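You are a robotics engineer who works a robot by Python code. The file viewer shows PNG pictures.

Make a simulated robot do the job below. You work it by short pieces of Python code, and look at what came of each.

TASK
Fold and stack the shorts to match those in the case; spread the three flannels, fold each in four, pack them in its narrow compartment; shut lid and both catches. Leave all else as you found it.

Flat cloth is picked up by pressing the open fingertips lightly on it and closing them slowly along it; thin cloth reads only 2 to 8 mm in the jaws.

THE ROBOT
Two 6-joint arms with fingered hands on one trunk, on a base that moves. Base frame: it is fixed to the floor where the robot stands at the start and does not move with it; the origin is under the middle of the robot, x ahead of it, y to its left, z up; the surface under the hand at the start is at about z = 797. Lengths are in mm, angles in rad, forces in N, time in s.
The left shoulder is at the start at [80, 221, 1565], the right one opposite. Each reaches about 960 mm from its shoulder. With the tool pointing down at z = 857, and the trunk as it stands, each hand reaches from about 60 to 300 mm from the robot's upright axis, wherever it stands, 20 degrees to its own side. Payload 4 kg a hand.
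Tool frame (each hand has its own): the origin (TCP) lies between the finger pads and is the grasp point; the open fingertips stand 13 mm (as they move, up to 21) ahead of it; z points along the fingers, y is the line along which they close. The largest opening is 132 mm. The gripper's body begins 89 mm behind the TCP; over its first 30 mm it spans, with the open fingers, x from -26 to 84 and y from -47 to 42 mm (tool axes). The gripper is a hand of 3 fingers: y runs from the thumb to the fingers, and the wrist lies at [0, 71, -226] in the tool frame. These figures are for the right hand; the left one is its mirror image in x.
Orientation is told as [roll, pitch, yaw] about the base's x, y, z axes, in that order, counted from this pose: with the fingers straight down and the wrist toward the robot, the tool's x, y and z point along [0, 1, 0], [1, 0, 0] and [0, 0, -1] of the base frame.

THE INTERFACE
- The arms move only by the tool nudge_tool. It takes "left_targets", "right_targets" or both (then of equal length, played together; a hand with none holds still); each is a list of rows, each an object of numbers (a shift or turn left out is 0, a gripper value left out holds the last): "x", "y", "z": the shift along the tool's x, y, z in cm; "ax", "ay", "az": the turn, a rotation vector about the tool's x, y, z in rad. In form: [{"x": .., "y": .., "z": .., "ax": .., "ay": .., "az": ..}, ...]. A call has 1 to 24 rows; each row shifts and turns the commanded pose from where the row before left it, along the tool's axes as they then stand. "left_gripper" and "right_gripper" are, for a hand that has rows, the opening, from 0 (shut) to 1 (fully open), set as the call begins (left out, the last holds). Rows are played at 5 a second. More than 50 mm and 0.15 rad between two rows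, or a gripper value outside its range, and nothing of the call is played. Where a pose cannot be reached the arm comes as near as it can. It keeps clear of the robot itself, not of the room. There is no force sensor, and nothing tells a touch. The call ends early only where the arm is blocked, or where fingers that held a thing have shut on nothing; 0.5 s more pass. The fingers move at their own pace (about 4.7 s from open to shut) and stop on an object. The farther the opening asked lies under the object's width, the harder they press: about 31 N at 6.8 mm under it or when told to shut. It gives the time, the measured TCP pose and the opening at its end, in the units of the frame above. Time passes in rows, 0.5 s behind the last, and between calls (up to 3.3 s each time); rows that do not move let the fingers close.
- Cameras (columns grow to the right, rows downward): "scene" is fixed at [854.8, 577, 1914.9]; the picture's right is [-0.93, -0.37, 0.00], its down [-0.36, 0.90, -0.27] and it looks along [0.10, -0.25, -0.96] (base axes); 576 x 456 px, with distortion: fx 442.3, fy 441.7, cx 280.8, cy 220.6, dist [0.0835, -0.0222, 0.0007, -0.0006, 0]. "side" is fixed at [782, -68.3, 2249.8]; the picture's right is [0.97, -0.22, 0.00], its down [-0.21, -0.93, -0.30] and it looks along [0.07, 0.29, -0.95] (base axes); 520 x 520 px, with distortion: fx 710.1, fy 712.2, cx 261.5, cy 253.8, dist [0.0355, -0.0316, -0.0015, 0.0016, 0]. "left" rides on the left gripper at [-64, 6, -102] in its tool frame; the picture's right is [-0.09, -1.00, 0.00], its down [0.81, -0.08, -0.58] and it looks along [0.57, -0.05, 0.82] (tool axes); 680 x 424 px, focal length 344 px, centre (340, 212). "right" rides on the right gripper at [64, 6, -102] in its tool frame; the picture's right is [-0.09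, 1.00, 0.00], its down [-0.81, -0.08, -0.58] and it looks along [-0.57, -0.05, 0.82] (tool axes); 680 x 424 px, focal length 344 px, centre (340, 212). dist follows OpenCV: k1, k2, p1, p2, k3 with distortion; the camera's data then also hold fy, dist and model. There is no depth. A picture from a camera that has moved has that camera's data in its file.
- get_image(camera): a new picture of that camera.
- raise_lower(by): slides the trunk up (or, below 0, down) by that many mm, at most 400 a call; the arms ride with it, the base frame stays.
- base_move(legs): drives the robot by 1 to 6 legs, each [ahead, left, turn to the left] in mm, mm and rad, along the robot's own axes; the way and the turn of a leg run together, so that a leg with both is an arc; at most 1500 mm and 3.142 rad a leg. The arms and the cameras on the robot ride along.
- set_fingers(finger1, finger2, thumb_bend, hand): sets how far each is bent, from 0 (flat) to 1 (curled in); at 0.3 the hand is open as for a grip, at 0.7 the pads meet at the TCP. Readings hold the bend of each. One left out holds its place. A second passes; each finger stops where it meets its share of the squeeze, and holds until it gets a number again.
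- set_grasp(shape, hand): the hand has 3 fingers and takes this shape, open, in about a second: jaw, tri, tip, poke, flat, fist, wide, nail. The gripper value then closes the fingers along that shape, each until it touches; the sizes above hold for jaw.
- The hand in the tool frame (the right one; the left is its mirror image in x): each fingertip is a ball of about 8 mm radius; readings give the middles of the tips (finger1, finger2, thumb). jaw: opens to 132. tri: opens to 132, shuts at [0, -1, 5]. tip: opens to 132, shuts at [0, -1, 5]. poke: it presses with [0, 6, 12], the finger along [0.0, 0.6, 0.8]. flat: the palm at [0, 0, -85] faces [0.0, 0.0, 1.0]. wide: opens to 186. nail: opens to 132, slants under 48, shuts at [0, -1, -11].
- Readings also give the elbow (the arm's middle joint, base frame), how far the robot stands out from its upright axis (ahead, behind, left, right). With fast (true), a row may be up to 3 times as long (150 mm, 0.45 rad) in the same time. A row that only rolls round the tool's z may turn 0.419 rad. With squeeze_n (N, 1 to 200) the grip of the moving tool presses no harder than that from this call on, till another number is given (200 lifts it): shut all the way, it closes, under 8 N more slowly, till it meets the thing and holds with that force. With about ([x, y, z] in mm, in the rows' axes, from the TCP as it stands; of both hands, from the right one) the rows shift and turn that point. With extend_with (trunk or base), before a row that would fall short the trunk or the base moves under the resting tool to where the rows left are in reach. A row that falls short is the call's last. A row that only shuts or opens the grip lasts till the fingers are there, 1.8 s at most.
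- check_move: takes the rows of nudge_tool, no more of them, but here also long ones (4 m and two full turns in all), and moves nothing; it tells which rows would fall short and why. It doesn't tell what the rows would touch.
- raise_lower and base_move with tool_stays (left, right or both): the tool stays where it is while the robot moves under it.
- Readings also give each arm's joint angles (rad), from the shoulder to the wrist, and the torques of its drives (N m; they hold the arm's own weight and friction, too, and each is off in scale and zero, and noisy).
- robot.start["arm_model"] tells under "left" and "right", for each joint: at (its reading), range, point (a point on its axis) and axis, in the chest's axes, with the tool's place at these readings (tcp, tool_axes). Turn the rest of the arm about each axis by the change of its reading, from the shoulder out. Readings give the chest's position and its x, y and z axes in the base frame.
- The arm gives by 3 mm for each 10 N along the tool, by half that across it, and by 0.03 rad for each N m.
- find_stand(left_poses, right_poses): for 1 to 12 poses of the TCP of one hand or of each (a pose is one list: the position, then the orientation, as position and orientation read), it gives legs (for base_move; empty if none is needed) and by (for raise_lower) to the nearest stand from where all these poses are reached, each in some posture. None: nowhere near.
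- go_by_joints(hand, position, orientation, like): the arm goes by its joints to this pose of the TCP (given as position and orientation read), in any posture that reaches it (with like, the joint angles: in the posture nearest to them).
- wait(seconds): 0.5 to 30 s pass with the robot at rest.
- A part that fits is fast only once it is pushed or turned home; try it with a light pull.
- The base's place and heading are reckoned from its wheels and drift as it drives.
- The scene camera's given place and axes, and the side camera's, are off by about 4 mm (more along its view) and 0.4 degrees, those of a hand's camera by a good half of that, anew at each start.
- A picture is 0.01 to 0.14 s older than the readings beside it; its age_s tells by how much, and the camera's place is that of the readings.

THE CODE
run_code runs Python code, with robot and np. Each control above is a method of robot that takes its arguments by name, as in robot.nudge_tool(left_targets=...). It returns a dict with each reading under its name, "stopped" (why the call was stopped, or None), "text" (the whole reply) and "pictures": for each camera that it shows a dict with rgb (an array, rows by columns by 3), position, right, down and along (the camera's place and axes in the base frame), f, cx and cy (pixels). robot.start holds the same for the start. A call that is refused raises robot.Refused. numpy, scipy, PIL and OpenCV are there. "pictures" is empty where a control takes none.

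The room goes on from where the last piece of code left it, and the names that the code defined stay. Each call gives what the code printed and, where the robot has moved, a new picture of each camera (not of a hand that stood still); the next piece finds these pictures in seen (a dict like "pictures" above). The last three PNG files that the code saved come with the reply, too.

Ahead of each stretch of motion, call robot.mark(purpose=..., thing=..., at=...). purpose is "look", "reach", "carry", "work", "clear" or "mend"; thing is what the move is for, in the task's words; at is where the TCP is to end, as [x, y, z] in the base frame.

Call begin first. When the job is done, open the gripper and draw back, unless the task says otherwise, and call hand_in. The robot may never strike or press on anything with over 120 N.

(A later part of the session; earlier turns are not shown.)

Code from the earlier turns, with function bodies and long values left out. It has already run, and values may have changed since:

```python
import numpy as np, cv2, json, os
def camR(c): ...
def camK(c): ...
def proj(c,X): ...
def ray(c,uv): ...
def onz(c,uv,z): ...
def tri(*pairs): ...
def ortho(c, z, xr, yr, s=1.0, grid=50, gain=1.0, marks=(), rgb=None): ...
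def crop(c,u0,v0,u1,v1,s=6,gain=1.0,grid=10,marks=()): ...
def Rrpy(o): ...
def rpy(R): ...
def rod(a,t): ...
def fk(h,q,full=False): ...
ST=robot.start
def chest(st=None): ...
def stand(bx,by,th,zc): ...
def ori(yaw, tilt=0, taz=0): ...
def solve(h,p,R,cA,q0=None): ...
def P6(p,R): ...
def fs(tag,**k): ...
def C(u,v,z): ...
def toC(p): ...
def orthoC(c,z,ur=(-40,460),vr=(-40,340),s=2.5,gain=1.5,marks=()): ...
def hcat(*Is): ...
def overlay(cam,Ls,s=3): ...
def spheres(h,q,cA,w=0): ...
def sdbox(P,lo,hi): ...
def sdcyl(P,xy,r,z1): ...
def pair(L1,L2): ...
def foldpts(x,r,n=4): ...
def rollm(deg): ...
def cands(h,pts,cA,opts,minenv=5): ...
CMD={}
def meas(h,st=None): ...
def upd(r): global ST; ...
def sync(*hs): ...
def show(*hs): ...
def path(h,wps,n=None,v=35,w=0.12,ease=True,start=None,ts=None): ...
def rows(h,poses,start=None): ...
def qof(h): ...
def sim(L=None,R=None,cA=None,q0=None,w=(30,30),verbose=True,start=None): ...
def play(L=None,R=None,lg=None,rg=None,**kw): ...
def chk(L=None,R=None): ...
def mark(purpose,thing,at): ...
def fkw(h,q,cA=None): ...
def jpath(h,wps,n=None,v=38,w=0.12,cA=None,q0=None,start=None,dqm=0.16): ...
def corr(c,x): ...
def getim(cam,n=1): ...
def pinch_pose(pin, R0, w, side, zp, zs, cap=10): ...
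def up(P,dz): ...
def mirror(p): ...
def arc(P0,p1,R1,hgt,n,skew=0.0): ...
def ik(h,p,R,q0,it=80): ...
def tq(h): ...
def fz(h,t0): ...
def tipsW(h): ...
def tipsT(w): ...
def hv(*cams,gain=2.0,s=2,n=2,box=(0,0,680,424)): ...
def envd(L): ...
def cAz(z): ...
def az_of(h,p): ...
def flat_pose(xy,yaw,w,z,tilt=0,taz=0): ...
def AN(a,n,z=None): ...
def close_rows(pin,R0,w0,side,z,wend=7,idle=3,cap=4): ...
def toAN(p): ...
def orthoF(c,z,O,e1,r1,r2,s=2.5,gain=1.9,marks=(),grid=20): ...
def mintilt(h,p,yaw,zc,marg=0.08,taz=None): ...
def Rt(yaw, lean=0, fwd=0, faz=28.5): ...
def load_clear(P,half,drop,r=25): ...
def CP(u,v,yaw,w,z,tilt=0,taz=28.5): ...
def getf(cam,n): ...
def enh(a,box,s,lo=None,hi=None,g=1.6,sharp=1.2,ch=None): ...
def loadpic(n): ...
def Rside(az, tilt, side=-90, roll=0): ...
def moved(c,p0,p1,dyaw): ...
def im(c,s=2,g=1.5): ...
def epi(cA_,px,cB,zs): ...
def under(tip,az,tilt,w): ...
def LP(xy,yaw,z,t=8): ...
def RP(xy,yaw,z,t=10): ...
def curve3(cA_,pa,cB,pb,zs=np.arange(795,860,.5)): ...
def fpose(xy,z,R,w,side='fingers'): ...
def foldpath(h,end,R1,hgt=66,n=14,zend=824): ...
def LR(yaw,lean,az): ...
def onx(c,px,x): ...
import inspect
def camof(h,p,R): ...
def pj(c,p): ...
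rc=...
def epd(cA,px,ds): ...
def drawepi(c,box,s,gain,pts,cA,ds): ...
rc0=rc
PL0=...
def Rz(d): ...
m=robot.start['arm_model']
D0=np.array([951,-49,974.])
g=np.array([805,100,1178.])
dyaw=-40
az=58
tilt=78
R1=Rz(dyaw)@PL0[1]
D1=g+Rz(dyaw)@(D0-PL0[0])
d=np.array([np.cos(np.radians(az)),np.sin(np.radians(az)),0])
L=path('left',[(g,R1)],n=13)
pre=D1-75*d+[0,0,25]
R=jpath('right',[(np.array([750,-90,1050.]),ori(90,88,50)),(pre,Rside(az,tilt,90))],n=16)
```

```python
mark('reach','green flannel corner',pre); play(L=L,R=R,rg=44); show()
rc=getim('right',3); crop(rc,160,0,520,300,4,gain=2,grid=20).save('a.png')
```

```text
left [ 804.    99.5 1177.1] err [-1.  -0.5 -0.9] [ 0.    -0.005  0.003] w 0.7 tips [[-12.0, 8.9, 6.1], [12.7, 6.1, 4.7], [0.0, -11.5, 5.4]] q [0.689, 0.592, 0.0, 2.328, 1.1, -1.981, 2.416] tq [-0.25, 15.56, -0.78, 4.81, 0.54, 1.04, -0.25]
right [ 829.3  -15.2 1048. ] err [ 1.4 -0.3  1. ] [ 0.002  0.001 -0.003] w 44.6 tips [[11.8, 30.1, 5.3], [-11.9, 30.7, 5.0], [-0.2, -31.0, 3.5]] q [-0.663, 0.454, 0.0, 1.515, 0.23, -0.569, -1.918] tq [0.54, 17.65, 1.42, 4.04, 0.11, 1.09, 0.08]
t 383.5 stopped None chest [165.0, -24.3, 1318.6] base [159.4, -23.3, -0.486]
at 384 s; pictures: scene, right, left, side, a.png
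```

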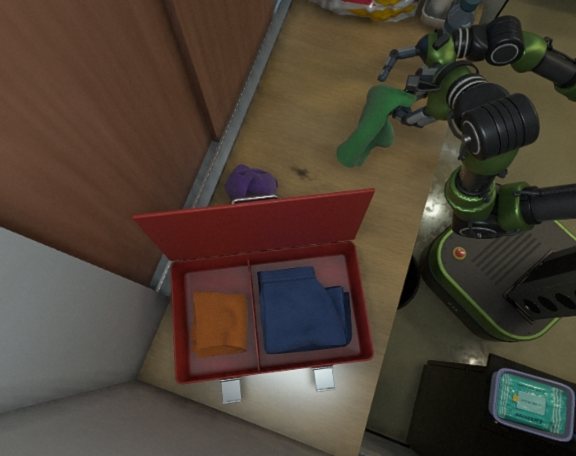

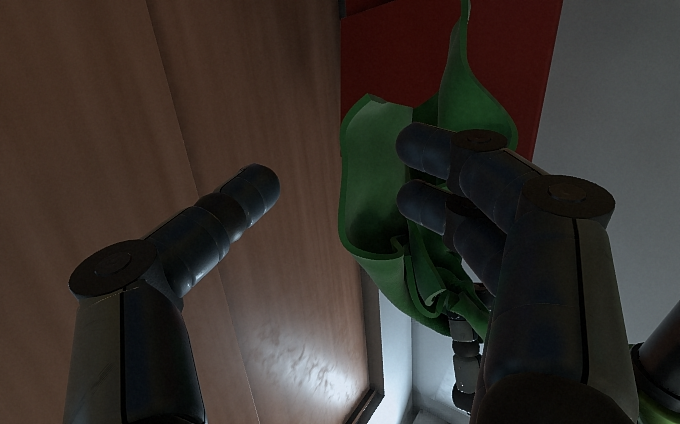

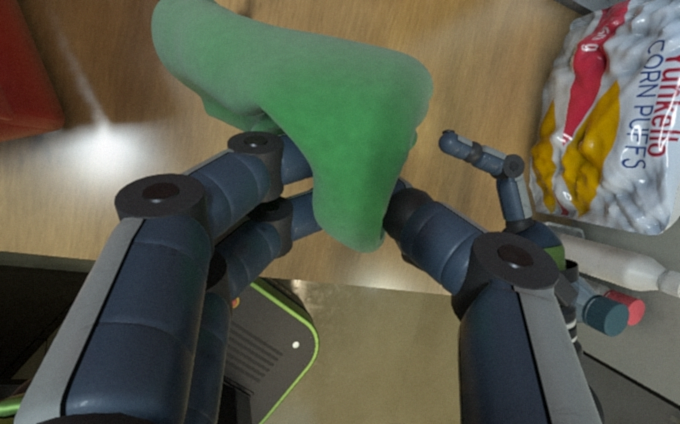

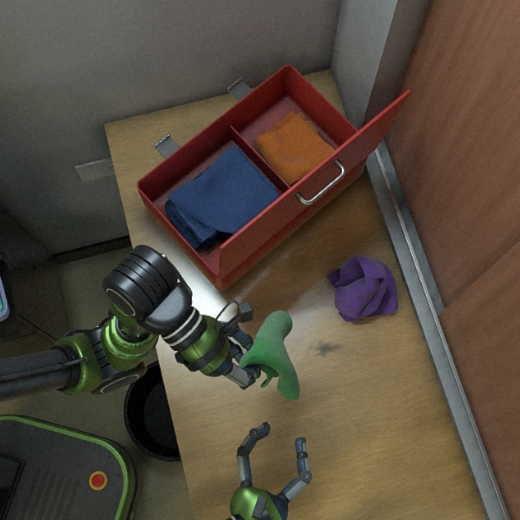

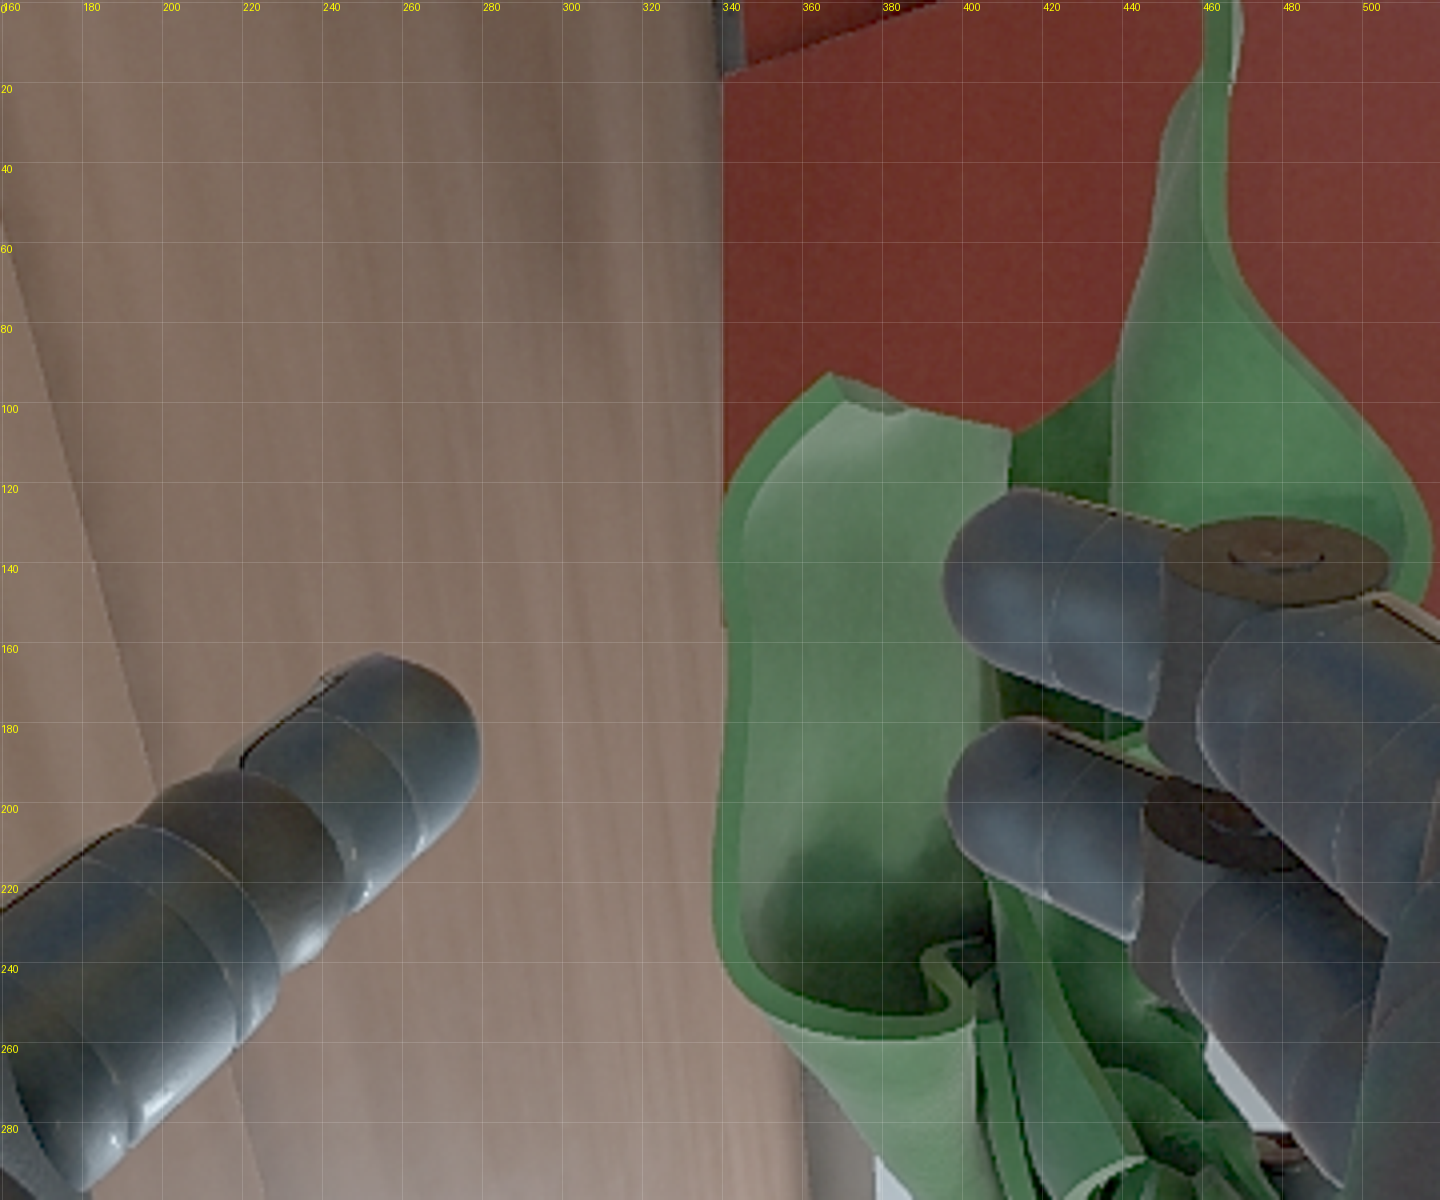

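```python
def movecam(c,P0,P1):
    M=P1[1]@P0[1].T; c2=dict(c); c2['position']=P1[0]+M@(np.array(c['position'])-P0[0])
    for k in('right','down','along'): c2[k]=M@np.array(c[k])
    return c2
PL1=(np.array([804,99.5,1177.1])+[0.2,0.8,0.1],CMD['left'][1])
rcm=movecam(rc0,PL0,PL1)
print('D',tri((rcm,(266,157)),(rc,(368,96))))
def matchcurve(cA,pa,cB,polyB,ds=np.arange(120,600,1.)):
    P=np.array(epd(cA,pa,ds)); U=np.array([proj(cB,p) for p in P]); pb=np.array(polyB,float)
    dens=np.concatenate([np.linspace(pb[i],pb[i+1],30) for i in range(len(pb)-1)])
    dd=np.linalg.norm(U[:,None]-dens[None],axis=2).min(1); i=dd.argmin(); return P[i].round(1),round(dd[i],1)
polyDC=[(367,96),(352,110),(343,128),(342,160),(341,200),(341,235),(350,250),(380,257)]
for pa in [(275,156),(290,156),(310,157),(330,159),(345,159)]: print(pa,matchcurve(rcm,pa,rc,polyDC,np.arange(330,470,1.)))
polyDA=[(368,96),(385,101),(400,105),(412,107),(425,101),(438,90)]
for pa in [(266,145),(266,130),(266,115),(267,100)]: print(pa,matchcurve(rcm,pa,rc,polyDA,np.arange(330,520,1.)))
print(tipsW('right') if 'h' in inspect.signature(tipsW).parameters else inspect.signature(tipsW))
```

```text
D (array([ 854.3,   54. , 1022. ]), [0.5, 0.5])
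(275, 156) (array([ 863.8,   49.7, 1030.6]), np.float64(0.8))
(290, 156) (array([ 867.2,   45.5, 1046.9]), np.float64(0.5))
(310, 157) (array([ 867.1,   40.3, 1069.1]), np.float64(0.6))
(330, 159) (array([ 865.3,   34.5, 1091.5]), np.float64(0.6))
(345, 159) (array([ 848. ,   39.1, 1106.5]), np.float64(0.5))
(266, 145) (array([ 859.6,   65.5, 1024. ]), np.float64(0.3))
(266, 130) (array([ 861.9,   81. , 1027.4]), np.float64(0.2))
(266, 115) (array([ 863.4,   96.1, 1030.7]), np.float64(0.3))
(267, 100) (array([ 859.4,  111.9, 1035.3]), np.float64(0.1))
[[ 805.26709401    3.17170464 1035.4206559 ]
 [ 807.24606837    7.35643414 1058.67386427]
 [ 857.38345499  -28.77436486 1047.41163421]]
at 384 s; pictures: none, as the robot has not moved
```

```python
for az,tilt in [(66,92),(70,95),(72,100),(66,100)]:
    R=path('right',[((848,22,1048),Rside((58+az)/2,(78+tilt)/2+3,90)),((865,61,1047),Rside(az,tilt,90))],n=7)
    q,rep,pm=sim(R=R,w=(5,44))
    print([ (R[i][0]+tipsT(44)@R[i][1].T).round().tolist() for i in (3,4,6)])
```

```text
right n 7 {'err': 0.0, 'marg': 0.298, 'env': (53, 'bottle', 1), 'dq': 0.21, 'step': 17.84, 'rot': 0.064, 'sing': 0.233} q [-0.73  0.63  1.06  1.17 -0.23 -2.7 ]
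arm gap (101, 5)
[[[825.0, 44.0, 1036.0], [826.0, 45.0, 1060.0], [879.0, 15.0, 1048.0]], [[832.0, 60.0, 1036.0], [832.0, 60.0, 1060.0], [887.0, 32.0, 1048.0]], [[840.0, 79.0, 1035.0], [839.0, 78.0, 1059.0], [895.0, 52.0, 1047.0]]]
right n 7 {'err': 0.117, 'marg': 0.0, 'env': (48, 'bottle', 2), 'dq': 0.358, 'step': 18.812, 'rot': 0.071, 'sing': 0.292, 'first_bad': 6.0} q [-0.7   0.67  0.96  1.62 -0.3  -3.  ]
arm gap (91, 6)
[[[823.0, 40.0, 1036.0], [823.0, 41.0, 1060.0], [878.0, 12.0, 1048.0]], [[830.0, 57.0, 1036.0], [830.0, 56.0, 1060.0], [886.0, 31.0, 1048.0]], [[839.0, 78.0, 1036.0], [838.0, 76.0, 1059.0], [895.0, 54.0, 1047.0]]]
right n 7 {'err': 0.451, 'marg': 0.0, 'env': (46, 'bottle', 2), 'dq': 0.49, 'step': 18.584, 'rot': 0.087, 'sing': 0.293, 'first_bad': 4.0} q [-0.69  0.71  0.83  1.99 -0.38 -3.  ]
arm gap (75, 6)
[[[824.0, 41.0, 1036.0], [823.0, 40.0, 1060.0], [878.0, 14.0, 1048.0]], [[830.0, 57.0, 1036.0], [830.0, 55.0, 1060.0], [886.0, 32.0, 1048.0]], [[839.0, 78.0, 1036.0], [837.0, 74.0, 1060.0], [896.0, 55.0, 1048.0]]]
right n 7 {'err': 0.437, 'marg': 0.0, 'env': (51, 'bottle', 1), 'dq': 0.549, 'step': 18.983, 'rot': 0.078, 'sing': 0.2, 'first_bad': 5.0} q [-0.72  0.64  0.96  1.98 -0.23 -3.  ]
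arm gap (73, 6)
[[[824.0, 41.0, 1036.0], [823.0, 40.0, 1060.0], [877.0, 10.0, 1048.0]], [[831.0, 58.0, 1036.0], [830.0, 56.0, 1060.0], [885.0, 28.0, 1048.0]], [[840.0, 80.0, 1036.0], [839.0, 76.0, 1060.0], [895.0, 52.0, 1048.0]]]
at 384 s; pictures: none, as the robot has not moved
```

```python
R=path('right',[((848,22,1047),Rside(63,85,90)),((865,61,1046),Rside(67,89,90))],n=7)
q,rep,pm=sim(R=R,w=(5,44))
mark('reach','green flannel corner',R[-1][0]); play(R=R); show('right')
rc=getim('right',3); crop(rc,160,0,520,300,3,gain=2,grid=20).save('a.png')
```

```text
right n 7 {'err': 0.0, 'marg': 0.44, 'env': (53, 'bottle', 1), 'dq': 0.154, 'step': 16.378, 'rot': 0.056, 'sing': 0.284} q [-0.72  0.64  1.08  1.   -0.28 -2.56]
arm gap (101, 6)
right [ 866.9   60.2 1047.1] err [ 1.9 -0.8  1.1] [ 0.002  0.001 -0.003] w 44.6 tips [[11.8, 30.1, 5.3], [-11.9, 30.7, 5.0], [-0.2, -31.0, 3.5]] q [-0.719, 0.637, 0.0, 1.082, 0.991, -0.283, -2.555] tq [-0.56, 20.71, 0.07, 3.77, 0.25, 0.8, 0.3]
t 385.5 stopped None chest [165.2, -24.1, 1318.6] base [159.3, -23.3, -0.486]
at 385 s; pictures: scene, right, side, a.png
```

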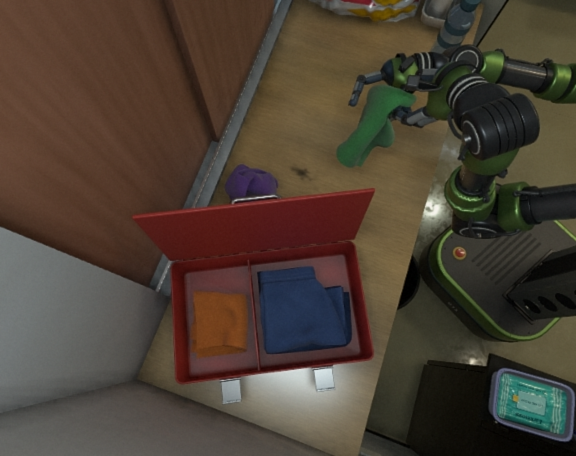

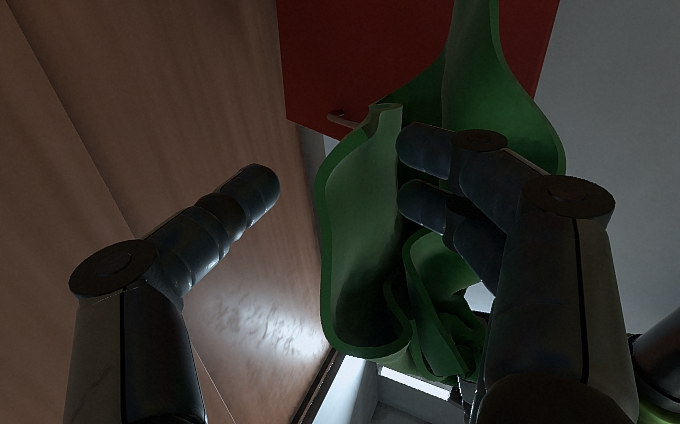

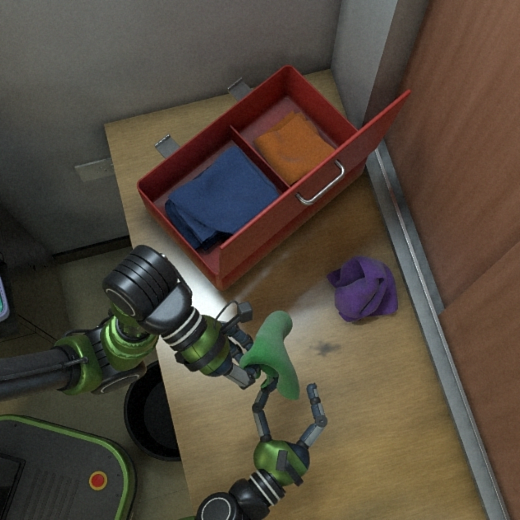

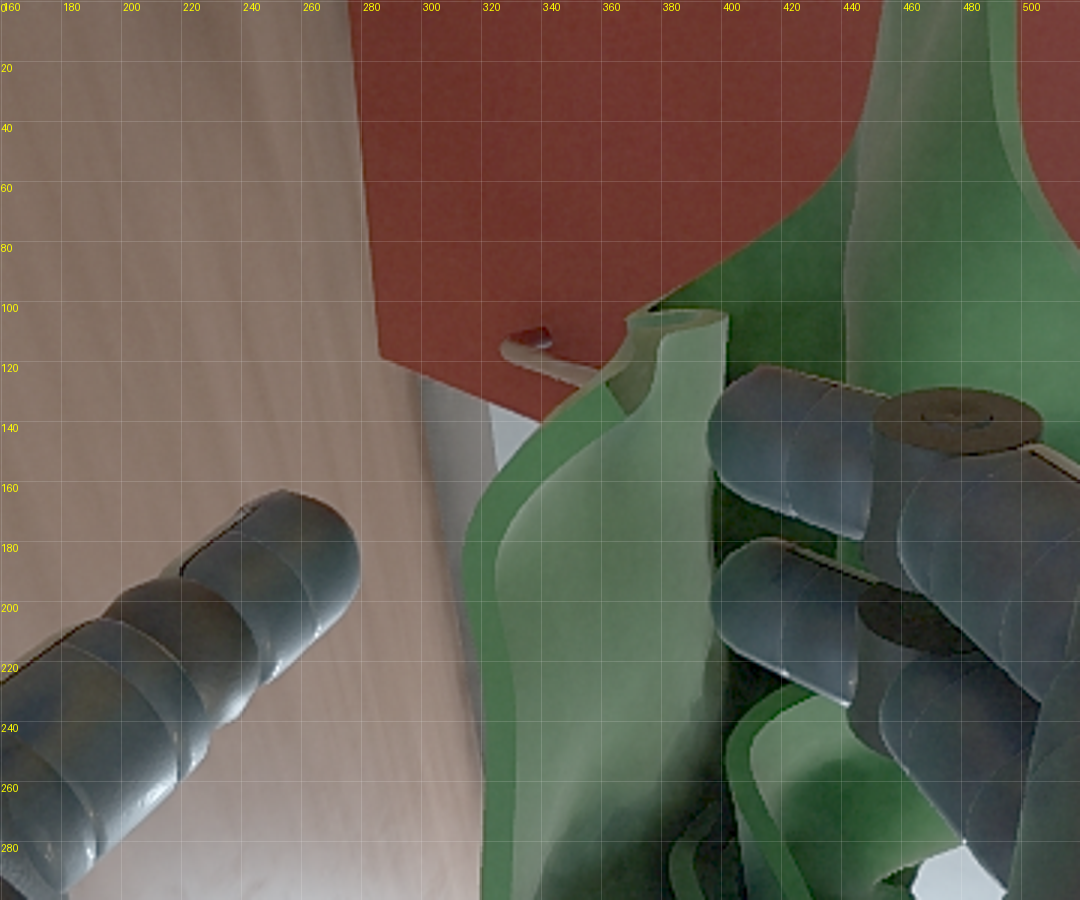

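```python
p,Rm=CMD['right']
mark('work','green flannel corner',p+Rm[:,2]*2)
play(R=[(p+Rm[:,2]*2,Rm)]*7,rg=0); show('right')
rc=getim('right',3); crop(rc,160,0,520,300,3,gain=2,grid=20).save('a.png')
```

```text
right [ 867.2   62.  1047.5] err [ 1.4 -0.8  1.5] [ 0.002  0.001 -0.003] w 1.4 tips [[12.1, 9.9, 4.6], [-11.4, 12.1, 3.9], [0.3, -6.4, 3.6]] q [-0.723, 0.639, 0.0, 1.079, 0.984, -0.279, -2.55] tq [-0.64, 19.83, -0.07, 3.55, 0.16, 0.62, 0.28]
t 387.4 stopped None chest [165.2, -24.1, 1318.6] base [159.4, -23.3, -0.486]
at 388 s; pictures: scene, right, side, a.png
```

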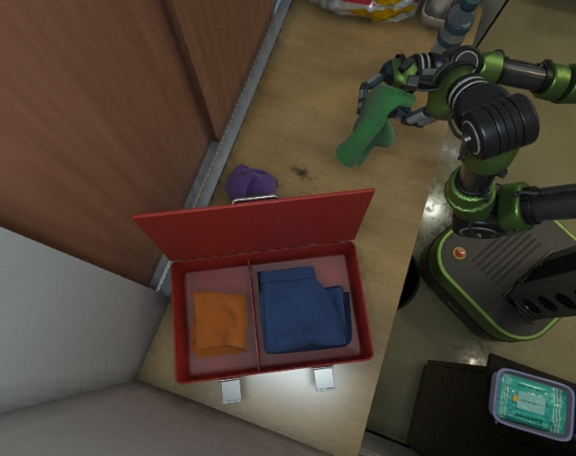

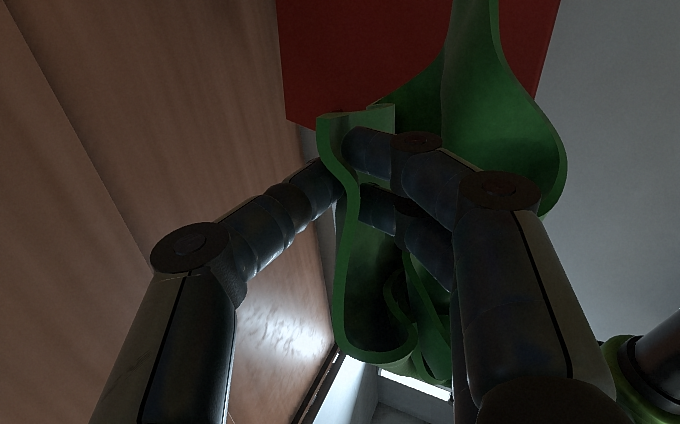

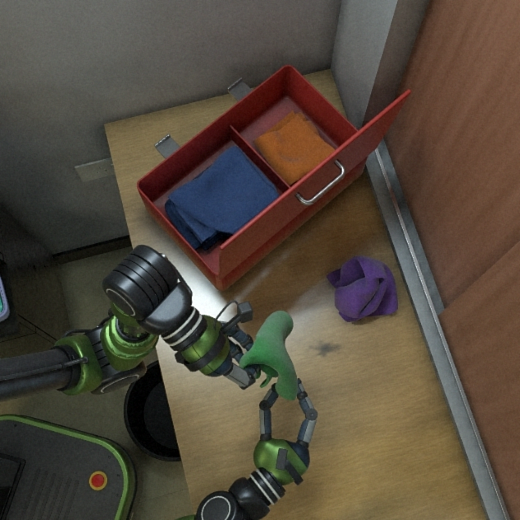

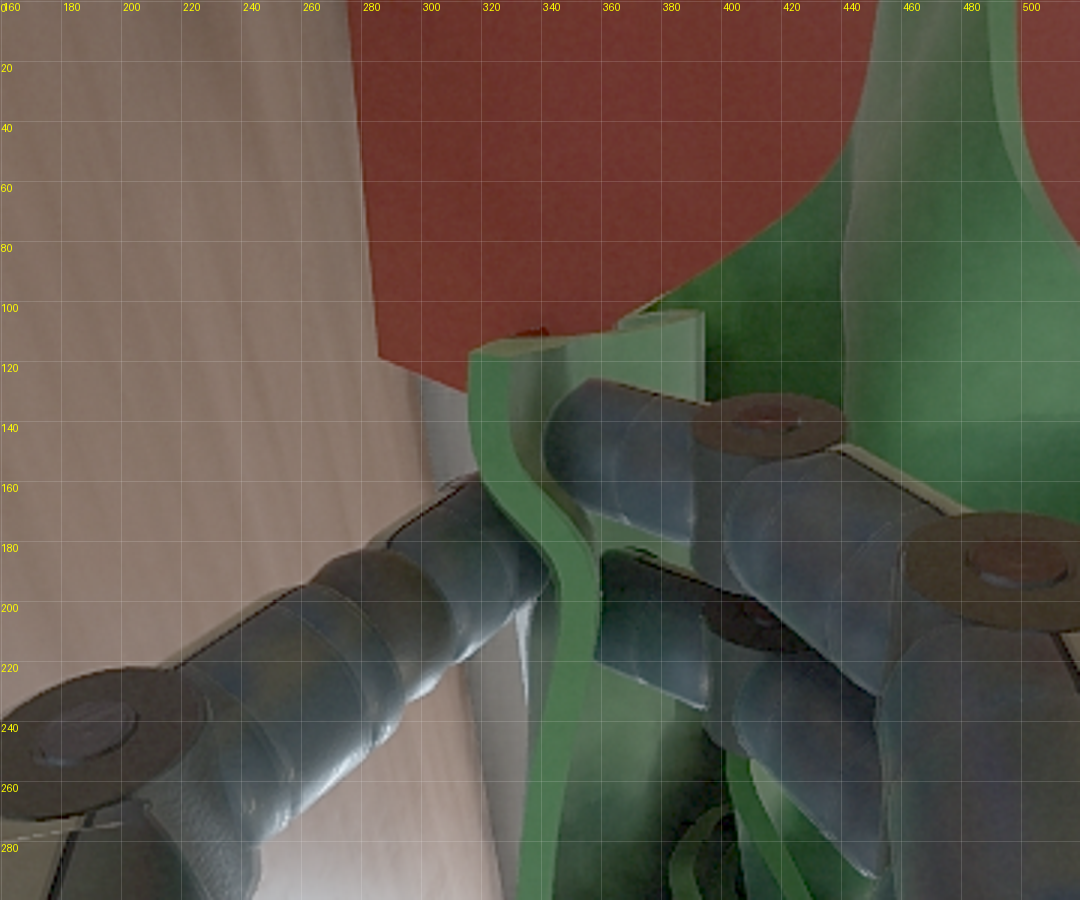

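```python
cA=chest()
print('right hang')
for P in [(860,-40,1170),(900,-60,1170),(830,-40,1170)]:
  for yaw in (80,100,120,150,177):
    row=[]
    for lean in (0,15,25,35,45):
        q,e,mg=solve('right',P,Rt(yaw,lean),cA,[-0.6,0.5,1.6,0,-1.5,-2.0]); row.append(f'{mg:.2f}' if e<1e-3 else ' -- ')
    print(P,yaw,row)
print('left final')
for P in [(960,100,1075),(850,100,930),(700,100,825),(820,100,900),(945,100,825)]:
  for yaw in (185,195,205,215):
    row=[]
    for fwd in (-15,0,15,30,45):
        q,e,mg=solve('left',P,LR(yaw,fwd,0),cA,[0.4,0.5,1.6,0,-1.3,-2.6]); row.append(f'{mg:.2f}' if e<1e-3 else ' -- ')
    print(P,yaw,row)
print('right final')
for P in [(960,-110,1075),(850,-110,930),(700,-110,825),(820,-110,900),(900,-110,825),(930,-110,825)]:
  for yaw in (160,170,180):
    row=[]
    for fwd in (-15,0,15,30,45):
        q,e,mg=solve('right',P,LR(yaw,fwd,0),cA,[-0.6,0.8,1.2,0,-1.3,-2.6]); row.append(f'{mg:.2f}' if e<1e-3 else ' -- ')
    print(P,yaw,row)
```

```text
right hang
(860, -40, 1170) 80 [' -- ', ' -- ', ' -- ', ' -- ', ' -- ']
(860, -40, 1170) 100 [' -- ', ' -- ', ' -- ', ' -- ', ' -- ']
(860, -40, 1170) 120 [' -- ', ' -- ', ' -- ', ' -- ', ' -- ']
(860, -40, 1170) 150 ['0.34', '0.56', '0.62', '0.69', '0.77']
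(860, -40, 1170) 177 ['0.20', '0.18', '0.19', '0.22', '0.29']
(900, -60, 1170) 80 [' -- ', ' -- ', ' -- ', ' -- ', ' -- ']
(900, -60, 1170) 100 [' -- ', ' -- ', ' -- ', ' -- ', ' -- ']
(900, -60, 1170) 120 [' -- ', ' -- ', ' -- ', ' -- ', ' -- ']
(900, -60, 1170) 150 [' -- ', '0.51', '0.72', '0.76', '0.84']
(900, -60, 1170) 177 [' -- ', '0.18', '0.19', '0.22', '0.29']
(830, -40, 1170) 80 [' -- ', ' -- ', ' -- ', ' -- ', ' -- ']
(830, -40, 1170) 100 [' -- ', ' -- ', ' -- ', ' -- ', ' -- ']
(830, -40, 1170) 120 [' -- ', '0.31', '0.32', '0.34', '0.36']
(830, -40, 1170) 150 ['0.40', '0.46', '0.55', '0.63', '0.71']
(830, -40, 1170) 177 ['0.18', '0.17', '0.17', '0.20', '0.26']
left final
(960, 100, 1075) 185 [' -- ', ' -- ', ' -- ', '0.01', '0.06']
(960, 100, 1075) 195 ['0.09', '0.10', '0.14', '0.20', '0.30']
(960, 100, 1075) 205 ['0.16', '0.24', '0.29', '0.38', '0.52']
(960, 100, 1075) 215 ['0.13', '0.24', '0.41', '0.55', '0.54']
(850, 100, 930) 185 [' -- ', ' -- ', '0.03', '0.09', '0.27']
(850, 100, 930) 195 ['0.11', '0.15', '0.22', '0.33', '0.43']
(850, 100, 930) 205 ['0.20', '0.30', '0.40', '0.44', '0.44']
(850, 100, 930) 215 ['0.16', '0.34', '0.54', '0.45', '0.45']
(700, 100, 825) 185 ['0.02', '0.07', '0.16', '0.33', '0.43']
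(700, 100, 825) 195 ['0.18', '0.26', '0.32', '0.34', '0.43']
(700, 100, 825) 205 ['0.32', '0.40', '0.33', '0.34', '0.43']
(700, 100, 825) 215 ['0.26', '0.42', '0.35', '0.35', '0.43']
(820, 100, 900) 185 [' -- ', '0.01', '0.05', '0.13', '0.38']
(820, 100, 900) 195 ['0.13', '0.17', '0.25', '0.39', '0.43']
(820, 100, 900) 205 ['0.23', '0.33', '0.44', '0.42', '0.44']
(820, 100, 900) 215 ['0.19', '0.38', '0.50', '0.43', '0.44']
(945, 100, 825) 185 ['0.01', '0.03', '0.07', '0.18', '0.65']
(945, 100, 825) 195 ['0.19', '0.23', '0.32', '0.50', '0.97']
(945, 100, 825) 205 ['0.37', '0.43', '0.54', '0.76', '0.97']
(945, 100, 825) 215 ['0.55', '0.61', '0.74', '0.97', '0.98']
right final
(960, -110, 1075) 160 [' -- ', ' -- ', ' -- ', '0.69', '0.90']
(960, -110, 1075) 170 [' -- ', ' -- ', ' -- ', '0.44', '0.64']
(960, -110, 1075) 180 [' -- ', ' -- ', '0.16', '0.17', '0.31']
(850, -110, 930) 160 [' -- ', '0.52', '0.59', '0.75', '1.06']
(850, -110, 930) 170 [' -- ', '0.32', '0.37', '0.51', '0.86']
(850, -110, 930) 180 [' -- ', '0.11', '0.14', '0.25', '0.55']
(700, -110, 825) 160 ['0.46', '0.54', '0.67', '0.93', '0.94']
(700, -110, 825) 170 ['0.29', '0.35', '0.47', '0.71', '0.94']
(700, -110, 825) 180 ['0.12', '0.16', '0.24', '0.45', '0.93']
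(820, -110, 900) 160 [' -- ', '0.51', '0.60', '0.79', '1.04']
(820, -110, 900) 170 [' -- ', '0.32', '0.39', '0.55', '0.95']
(820, -110, 900) 180 ['0.10', '0.11', '0.16', '0.28', '0.64']
(900, -110, 825) 160 [' -- ', ' -- ', ' -- ', '0.60', '0.66']
(900, -110, 825) 170 [' -- ', ' -- ', ' -- ', '0.65', '0.69']
(900, -110, 825) 180 [' -- ', ' -- ', ' -- ', '0.69', '0.73']
(930, -110, 825) 160 [' -- ', ' -- ', ' -- ', ' -- ', ' -- ']
(930, -110, 825) 170 [' -- ', ' -- ', ' -- ', ' -- ', ' -- ']
(930, -110, 825) 180 [' -- ', ' -- ', ' -- ', ' -- ', '0.34']
at 388 s; pictures: none, as the robot has not moved
```

```python
print('left side +90 / -90  (margin, q5)')
for side in (90,-90):
  for P in [(850,20,940),(720,40,980)]:
    for tilt in (70,90):
        row=[]
        for az in (-75,-50,-25,0,25,50):
            q,e,mg=solve('left',P,Rside(az,tilt,side),cA); row.append(f'{az}:{mg:.2f}/{q[4]:.2f}/{q[5]:.1f}' if e<1e-3 else f'{az}: -- ')
        print(side,P,tilt,row)
print('left final yaw0')
for P in [(960,100,1075),(850,100,930),(700,100,825),(820,100,900),(945,100,825),(1000,50,825)]:
  for yaw in (-15,):
    row=[]
    for fwd in (0,15,25,35,45,60,75):
        q,e,mg=solve('left',P,LR(yaw,fwd,-15),cA,[0.4,0.5,1.6,0,-1.6,0]); row.append(f'{mg:.2f}' if e<1e-3 else ' -- ')
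    print(P,yaw,row)
```

```text
left side +90 / -90  (margin, q5)
90 (850, 20, 940) 70 ['-75: -- ', '-50:0.13/-1.88/0.5', '-25:0.60/-1.40/0.6', '0:0.48/-0.83/1.0', '25:0.52/-0.62/2.0', '50:0.27/-0.95/2.7']
90 (850, 20, 940) 90 ['-75: -- ', '-50:0.19/-1.81/0.1', '-25:0.73/-1.27/0.1', '0:0.65/-0.56/0.2', '25:0.33/-0.24/2.7', '50: -- ']
90 (720, 40, 980) 70 ['-75: -- ', '-50: -- ', '-25:0.21/-1.56/0.7', '0:0.10/-0.85/1.0', '25:0.15/-0.73/2.3', '50:0.27/-1.19/2.7']
90 (720, 40, 980) 90 ['-75: -- ', '-50:0.04/-1.97/0.2', '-25:0.39/-1.44/0.2', '0:0.29/-0.56/0.2', '25:0.18/-0.46/2.8', '50:0.11/-1.06/2.9']
-90 (850, 20, 940) 70 ['-75:0.27/-0.96/-2.7', '-50:0.52/-0.62/-2.1', '-25:0.48/-0.83/-1.0', '0:0.60/-1.39/-0.6', '25:0.13/-1.88/-0.5', '50: -- ']
-90 (850, 20, 940) 90 ['-75: -- ', '-50:0.32/-0.24/-2.7', '-25:0.65/-0.56/-0.2', '0:0.74/-1.27/-0.1', '25:0.20/-1.81/-0.1', '50: -- ']
-90 (720, 40, 980) 70 ['-75:0.29/-1.15/-2.7', '-50:0.14/-0.70/-2.2', '-25:0.11/-0.92/-0.9', '0:0.23/-1.61/-0.7', '25: -- ', '50: -- ']
-90 (720, 40, 980) 90 ['-75:0.11/-1.02/-2.9', '-50:0.21/-0.38/-2.8', '-25:0.30/-0.66/-0.1', '0:0.41/-1.50/-0.2', '25:0.00/-2.00/-0.3', '50: -- ']
left final yaw0
(960, 100, 1075) -15 [' -- ', ' -- ', ' -- ', ' -- ', ' -- ', ' -- ', '0.21']
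(850, 100, 930) -15 [' -- ', ' -- ', ' -- ', ' -- ', ' -- ', '0.18', '0.43']
(700, 100, 825) -15 [' -- ', ' -- ', ' -- ', ' -- ', '0.15', '0.32', '0.40']
(820, 100, 900) -15 [' -- ', ' -- ', ' -- ', ' -- ', ' -- ', '0.26', '0.42']
(945, 100, 825) -15 [' -- ', ' -- ', ' -- ', '0.08', '0.24', '0.54', '0.89']
(1000, 50, 825) -15 [' -- ', ' -- ', '0.13', '0.20', '0.34', '0.61', '0.95']
at 388 s; pictures: none, as the robot has not moved
```

```python
R1_=path('right',[((878,10,1080),ori(157,68,67)),((880,-35,1135),ori(155,42,70))],n=9)
L1_=path('left',[((800,118,1140),CMD['left'][1])],n=9)
q,rep,pm=sim(L=L1_,R=R1_,w=(5,5))
print([round(np.linalg.norm(a[0]-b[0])) for a,b in zip(L1_,R1_)])
pl,Rl=L1_[-1]
L2_=[L1_[-1]]*4+jpath('left',[(pl-Rl[:,2]*35+[-15,15,0],Rl),((725,165,1100),ori(90,55,-20)),((690,130,1010),Rside(-22,78,90))],start=L1_[-1],q0=q['left'],n=14)
R2_=[R1_[-1]]*6+path('right',[((860,-25,1170),Rt(138,20))],start=R1_[-1],n=12)
q2,rep,pm=sim(L=L2_,R=R2_,q0=q,w=(44,5),start={'left':L1_[-1],'right':R1_[-1]})
```

```text
left n 9 {'err': 0.0, 'marg': 0.024, 'env': (104, 'lid', 8), 'dq': 0.015, 'step': 5.841, 'rot': 0.0, 'sing': 1.953} q [ 0.74  0.49  2.32  1.11 -1.95  2.31]
right n 9 {'err': 0.0, 'marg': 0.57, 'env': (58, 'bottle', 1), 'dq': 0.202, 'step': 19.987, 'rot': 0.114, 'sing': 0.334} q [-0.66  1.01  1.15  0.1  -1.25 -2.25]
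arm gap (97, 2)
[148, 146, 146, 148, 151, 156, 164, 170, 173]
jpath: unreachable left [ 768.55537914  138.98535251 1170.31088913] 0.021916293599192383
left n 18 {'err': 0.0, 'marg': 0.0, 'env': (83, 'lid', 6), 'dq': 0.176, 'step': 33.011, 'rot': 0.122, 'sing': 1.831} q [ 1.18 -0.37  2.36  1.51 -1.83  0.53]
right n 18 {'err': 0.0, 'marg': 0.524, 'env': (149, 'bottle', 0), 'dq': 0.108, 'step': 4.052, 'rot': 0.09, 'sing': 1.245} q [-0.97  1.33  0.63 -0.95 -1.48 -2.08]
arm gap (107, 0)
at 388 s; pictures: none, as the robot has not moved
```

```python
L1_=path('left',[((803,118,1135),ori(104,36,-20))],n=9)
q,rep,pm=sim(L=L1_,R=R1_,w=(5,5))
pl,Rl=L1_[-1]
L2_=[L1_[-1]]*4+jpath('left',[((770,135,1148),ori(102,46,-18)),((720,135,1095),ori(92,62,-12)),((690,90,1020),Rside(-8,78,90))],start=L1_[-1],q0=q['left'],n=13)
R2_=[R1_[-1]]*6+path('right',[((860,-25,1170),Rt(138,20))],start=R1_[-1],n=11)
q2,rep,pm=sim(L=L2_,R=R2_,q0=q,w=(44,5),start={'left':L1_[-1],'right':R1_[-1]})
if rep['left']['err']<1e-3 and rep['left']['rot']<.15:
    mark('carry','green flannel',R1_[-1][0]); r=play(L=L1_,R=R1_)
    if not r['stopped']:
        mark('clear','green flannel',L2_[-1][0]); play(L=L2_,R=R2_,lg=44); show()
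        lc=getim('left',3); crop(lc,100,0,580,300,3,gain=2,grid=20).save('a.png')
```

```text
left n 9 {'err': 0.0, 'marg': 0.029, 'env': (103, 'lid', 8), 'dq': 0.029, 'step': 6.436, 'rot': 0.014, 'sing': 1.855} q [ 0.77  0.42  2.36  1.13 -1.85  2.21]
right n 9 {'err': 0.0, 'marg': 0.57, 'env': (58, 'bottle', 1), 'dq': 0.202, 'step': 19.987, 'rot': 0.114, 'sing': 0.334} q [-0.66  1.01  1.15  0.1  -1.25 -2.25]
arm gap (96, 2)
jpath: unreachable left (720, 135, 1095) 0.09314401848167975
left n 17 {'err': 0.0, 'marg': 0.0, 'env': (92, 'lid', 5), 'dq': 0.158, 'step': 23.148, 'rot': 0.095, 'sing': 1.311} q [ 0.87 -0.6   2.52  1.29 -1.31  0.55]
right n 17 {'err': 0.0, 'marg': 0.524, 'env': (149, 'bottle', 0), 'dq': 0.119, 'step': 4.49, 'rot': 0.1, 'sing': 1.245} q [-0.97  1.33  0.63 -0.95 -1.48 -2.08]
arm gap (108, 0)
left [ 708.1  111.9 1042.7] err [18.1 21.9 22.7] [-0.112  0.149  0.   ] w 45.7 tips [[-12.9, 30.3, 4.5], [12.2, 29.3, 4.7], [0.6, -31.7, 4.1]] q [0.951, -0.426, 0.0, 2.553, 1.306, -1.471, 0.911] tq [-0.39, 1.63, -0.64, 8.16, 1.01, 0.82, -0.2]
right [ 865.4  -28.7 1164. ] err [ 5.4 -3.7 -6. ] [ 0.189 -0.018  0.088] w 0.0 tips [[11.9, 6.4, 4.9], [-12.2, 5.4, 6.4], [-1.0, -5.1, 4.2]] q [-0.909, 1.208, 0.0, 0.906, -0.735, -1.471, -2.164] tq [-0.9, 24.28, 0.33, 2.83, -0.87, 0.58, 0.08]
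t 394.3 stopped None chest [164.3, -23.9, 1318.6] base [159.3, -23.3, -0.486]
at 395 s; pictures: scene, right, left, side, a.png
```

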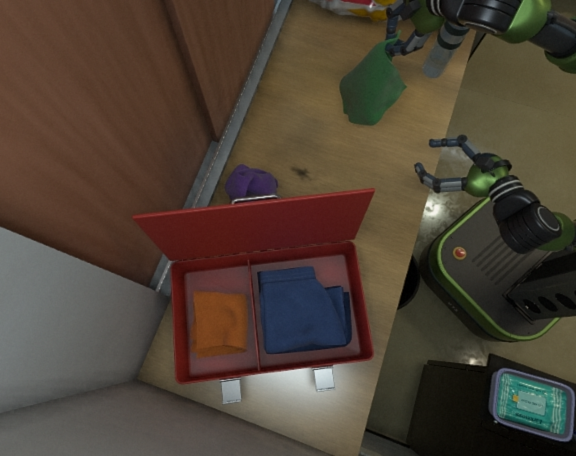

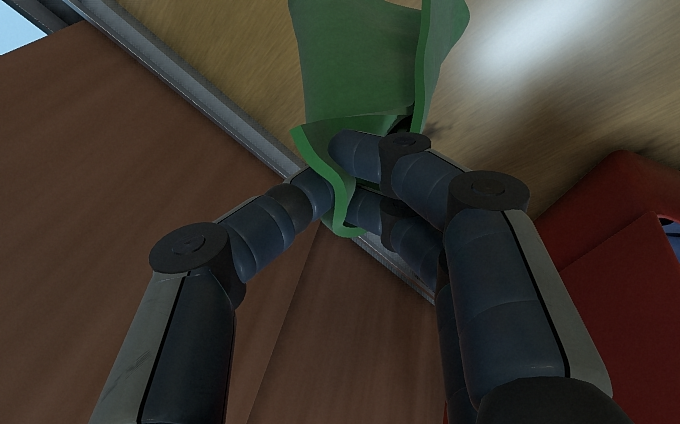

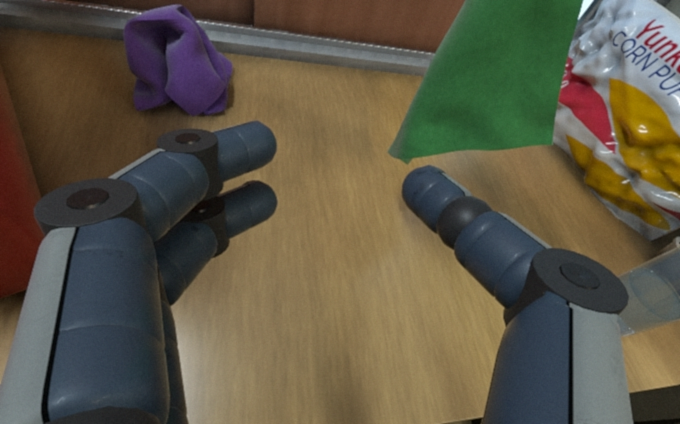

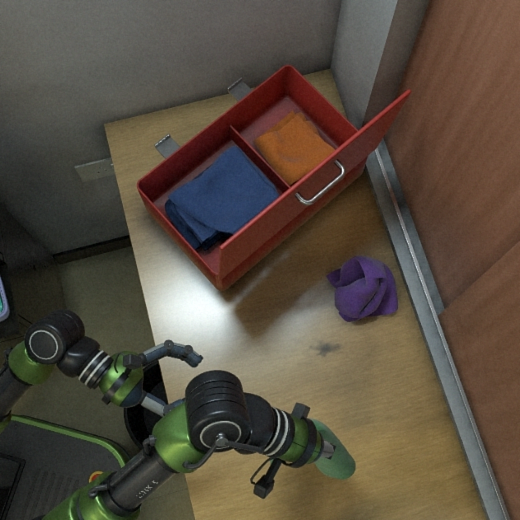

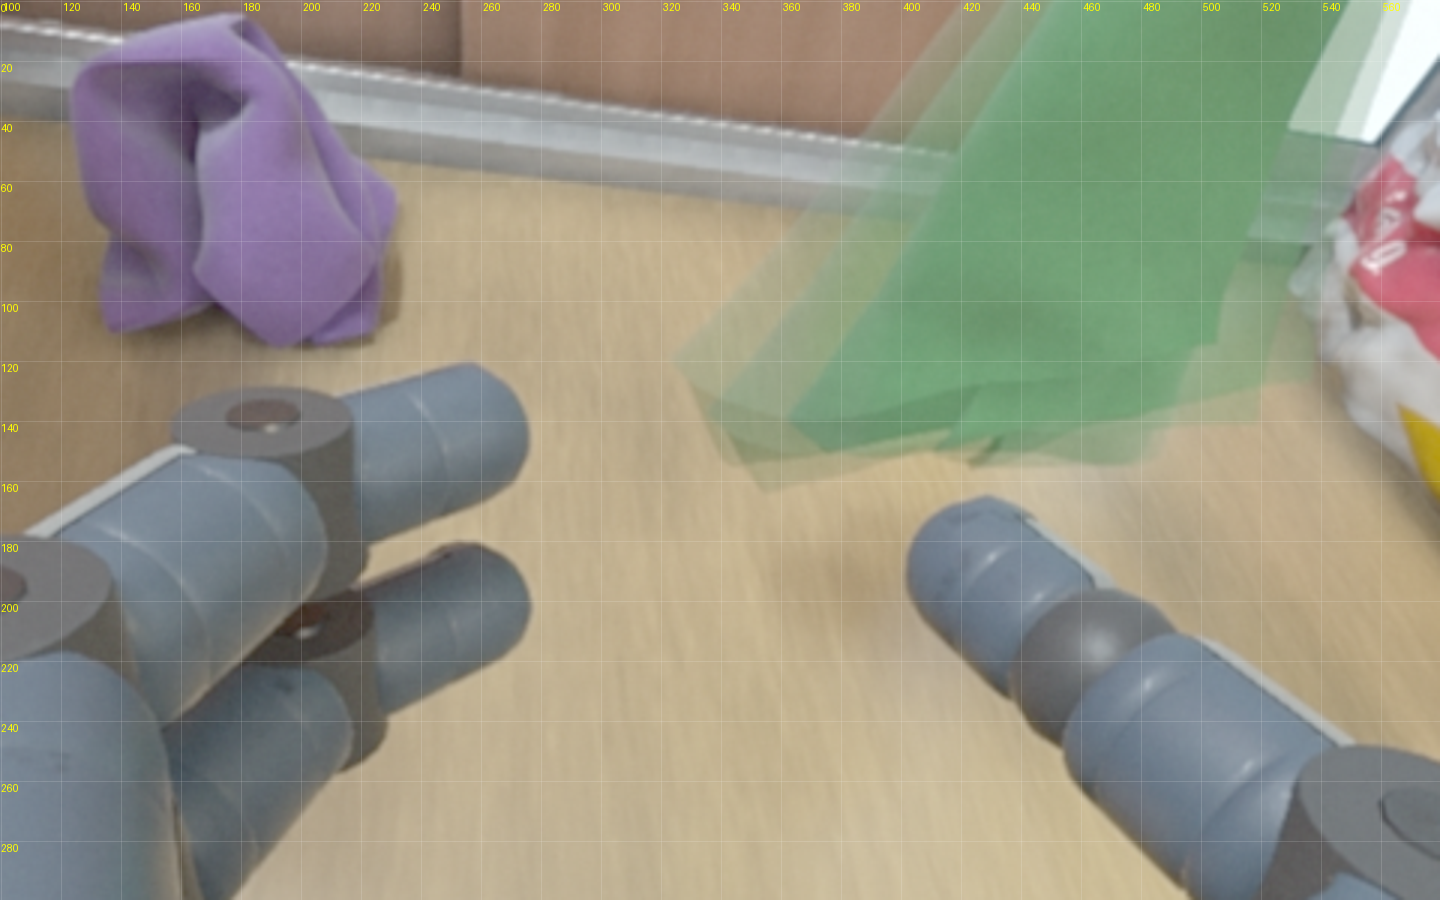

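```python
r=robot.wait(seconds=1.5); upd(r); sync(); show()
lc=getim('left',1); rc=getim('right',1); sc=getim('scene',2); sd=getim('side',2)
hcat(crop(lc,300,0,620,220,3,gain=2,grid=20),crop(rc,240,0,540,220,3,gain=2,grid=20)).save('a.png')
hcat(crop(sc,320,10,430,140,7,gain=1.8,grid=10),crop(sd,265,380,385,510,7,gain=1.6,grid=10)).save('b.png')
```

```text
left [ 708.2  112.6 1042.8] err [0. 0. 0.] [0. 0. 0.] w 45.7 tips [[-12.9, 30.3, 4.5], [12.2, 29.3, 4.7], [0.6, -31.7, 4.1]] q [0.955, -0.424, 0.0, 2.552, 1.307, -1.473, 0.909] tq [0.05, 1.64, -0.79, 8.66, 1.08, 0.8, -0.2]
right [ 865.1  -28.6 1164.1] err [0. 0. 0.] [0. 0. 0.] w 0.0 tips [[11.9, 6.4, 4.9], [-12.2, 5.4, 6.4], [-1.0, -5.1, 4.2]] q [-0.909, 1.208, 0.0, 0.908, -0.735, -1.471, -2.164] tq [-0.5, 24.77, 0.33, 3.51, -0.85, 0.5, 0.13]
t 400.1 stopped None chest [164.1, -23.9, 1318.6] base [159.4, -23.3, -0.486]
at 401 s; pictures: scene, side, a.png, b.png
```

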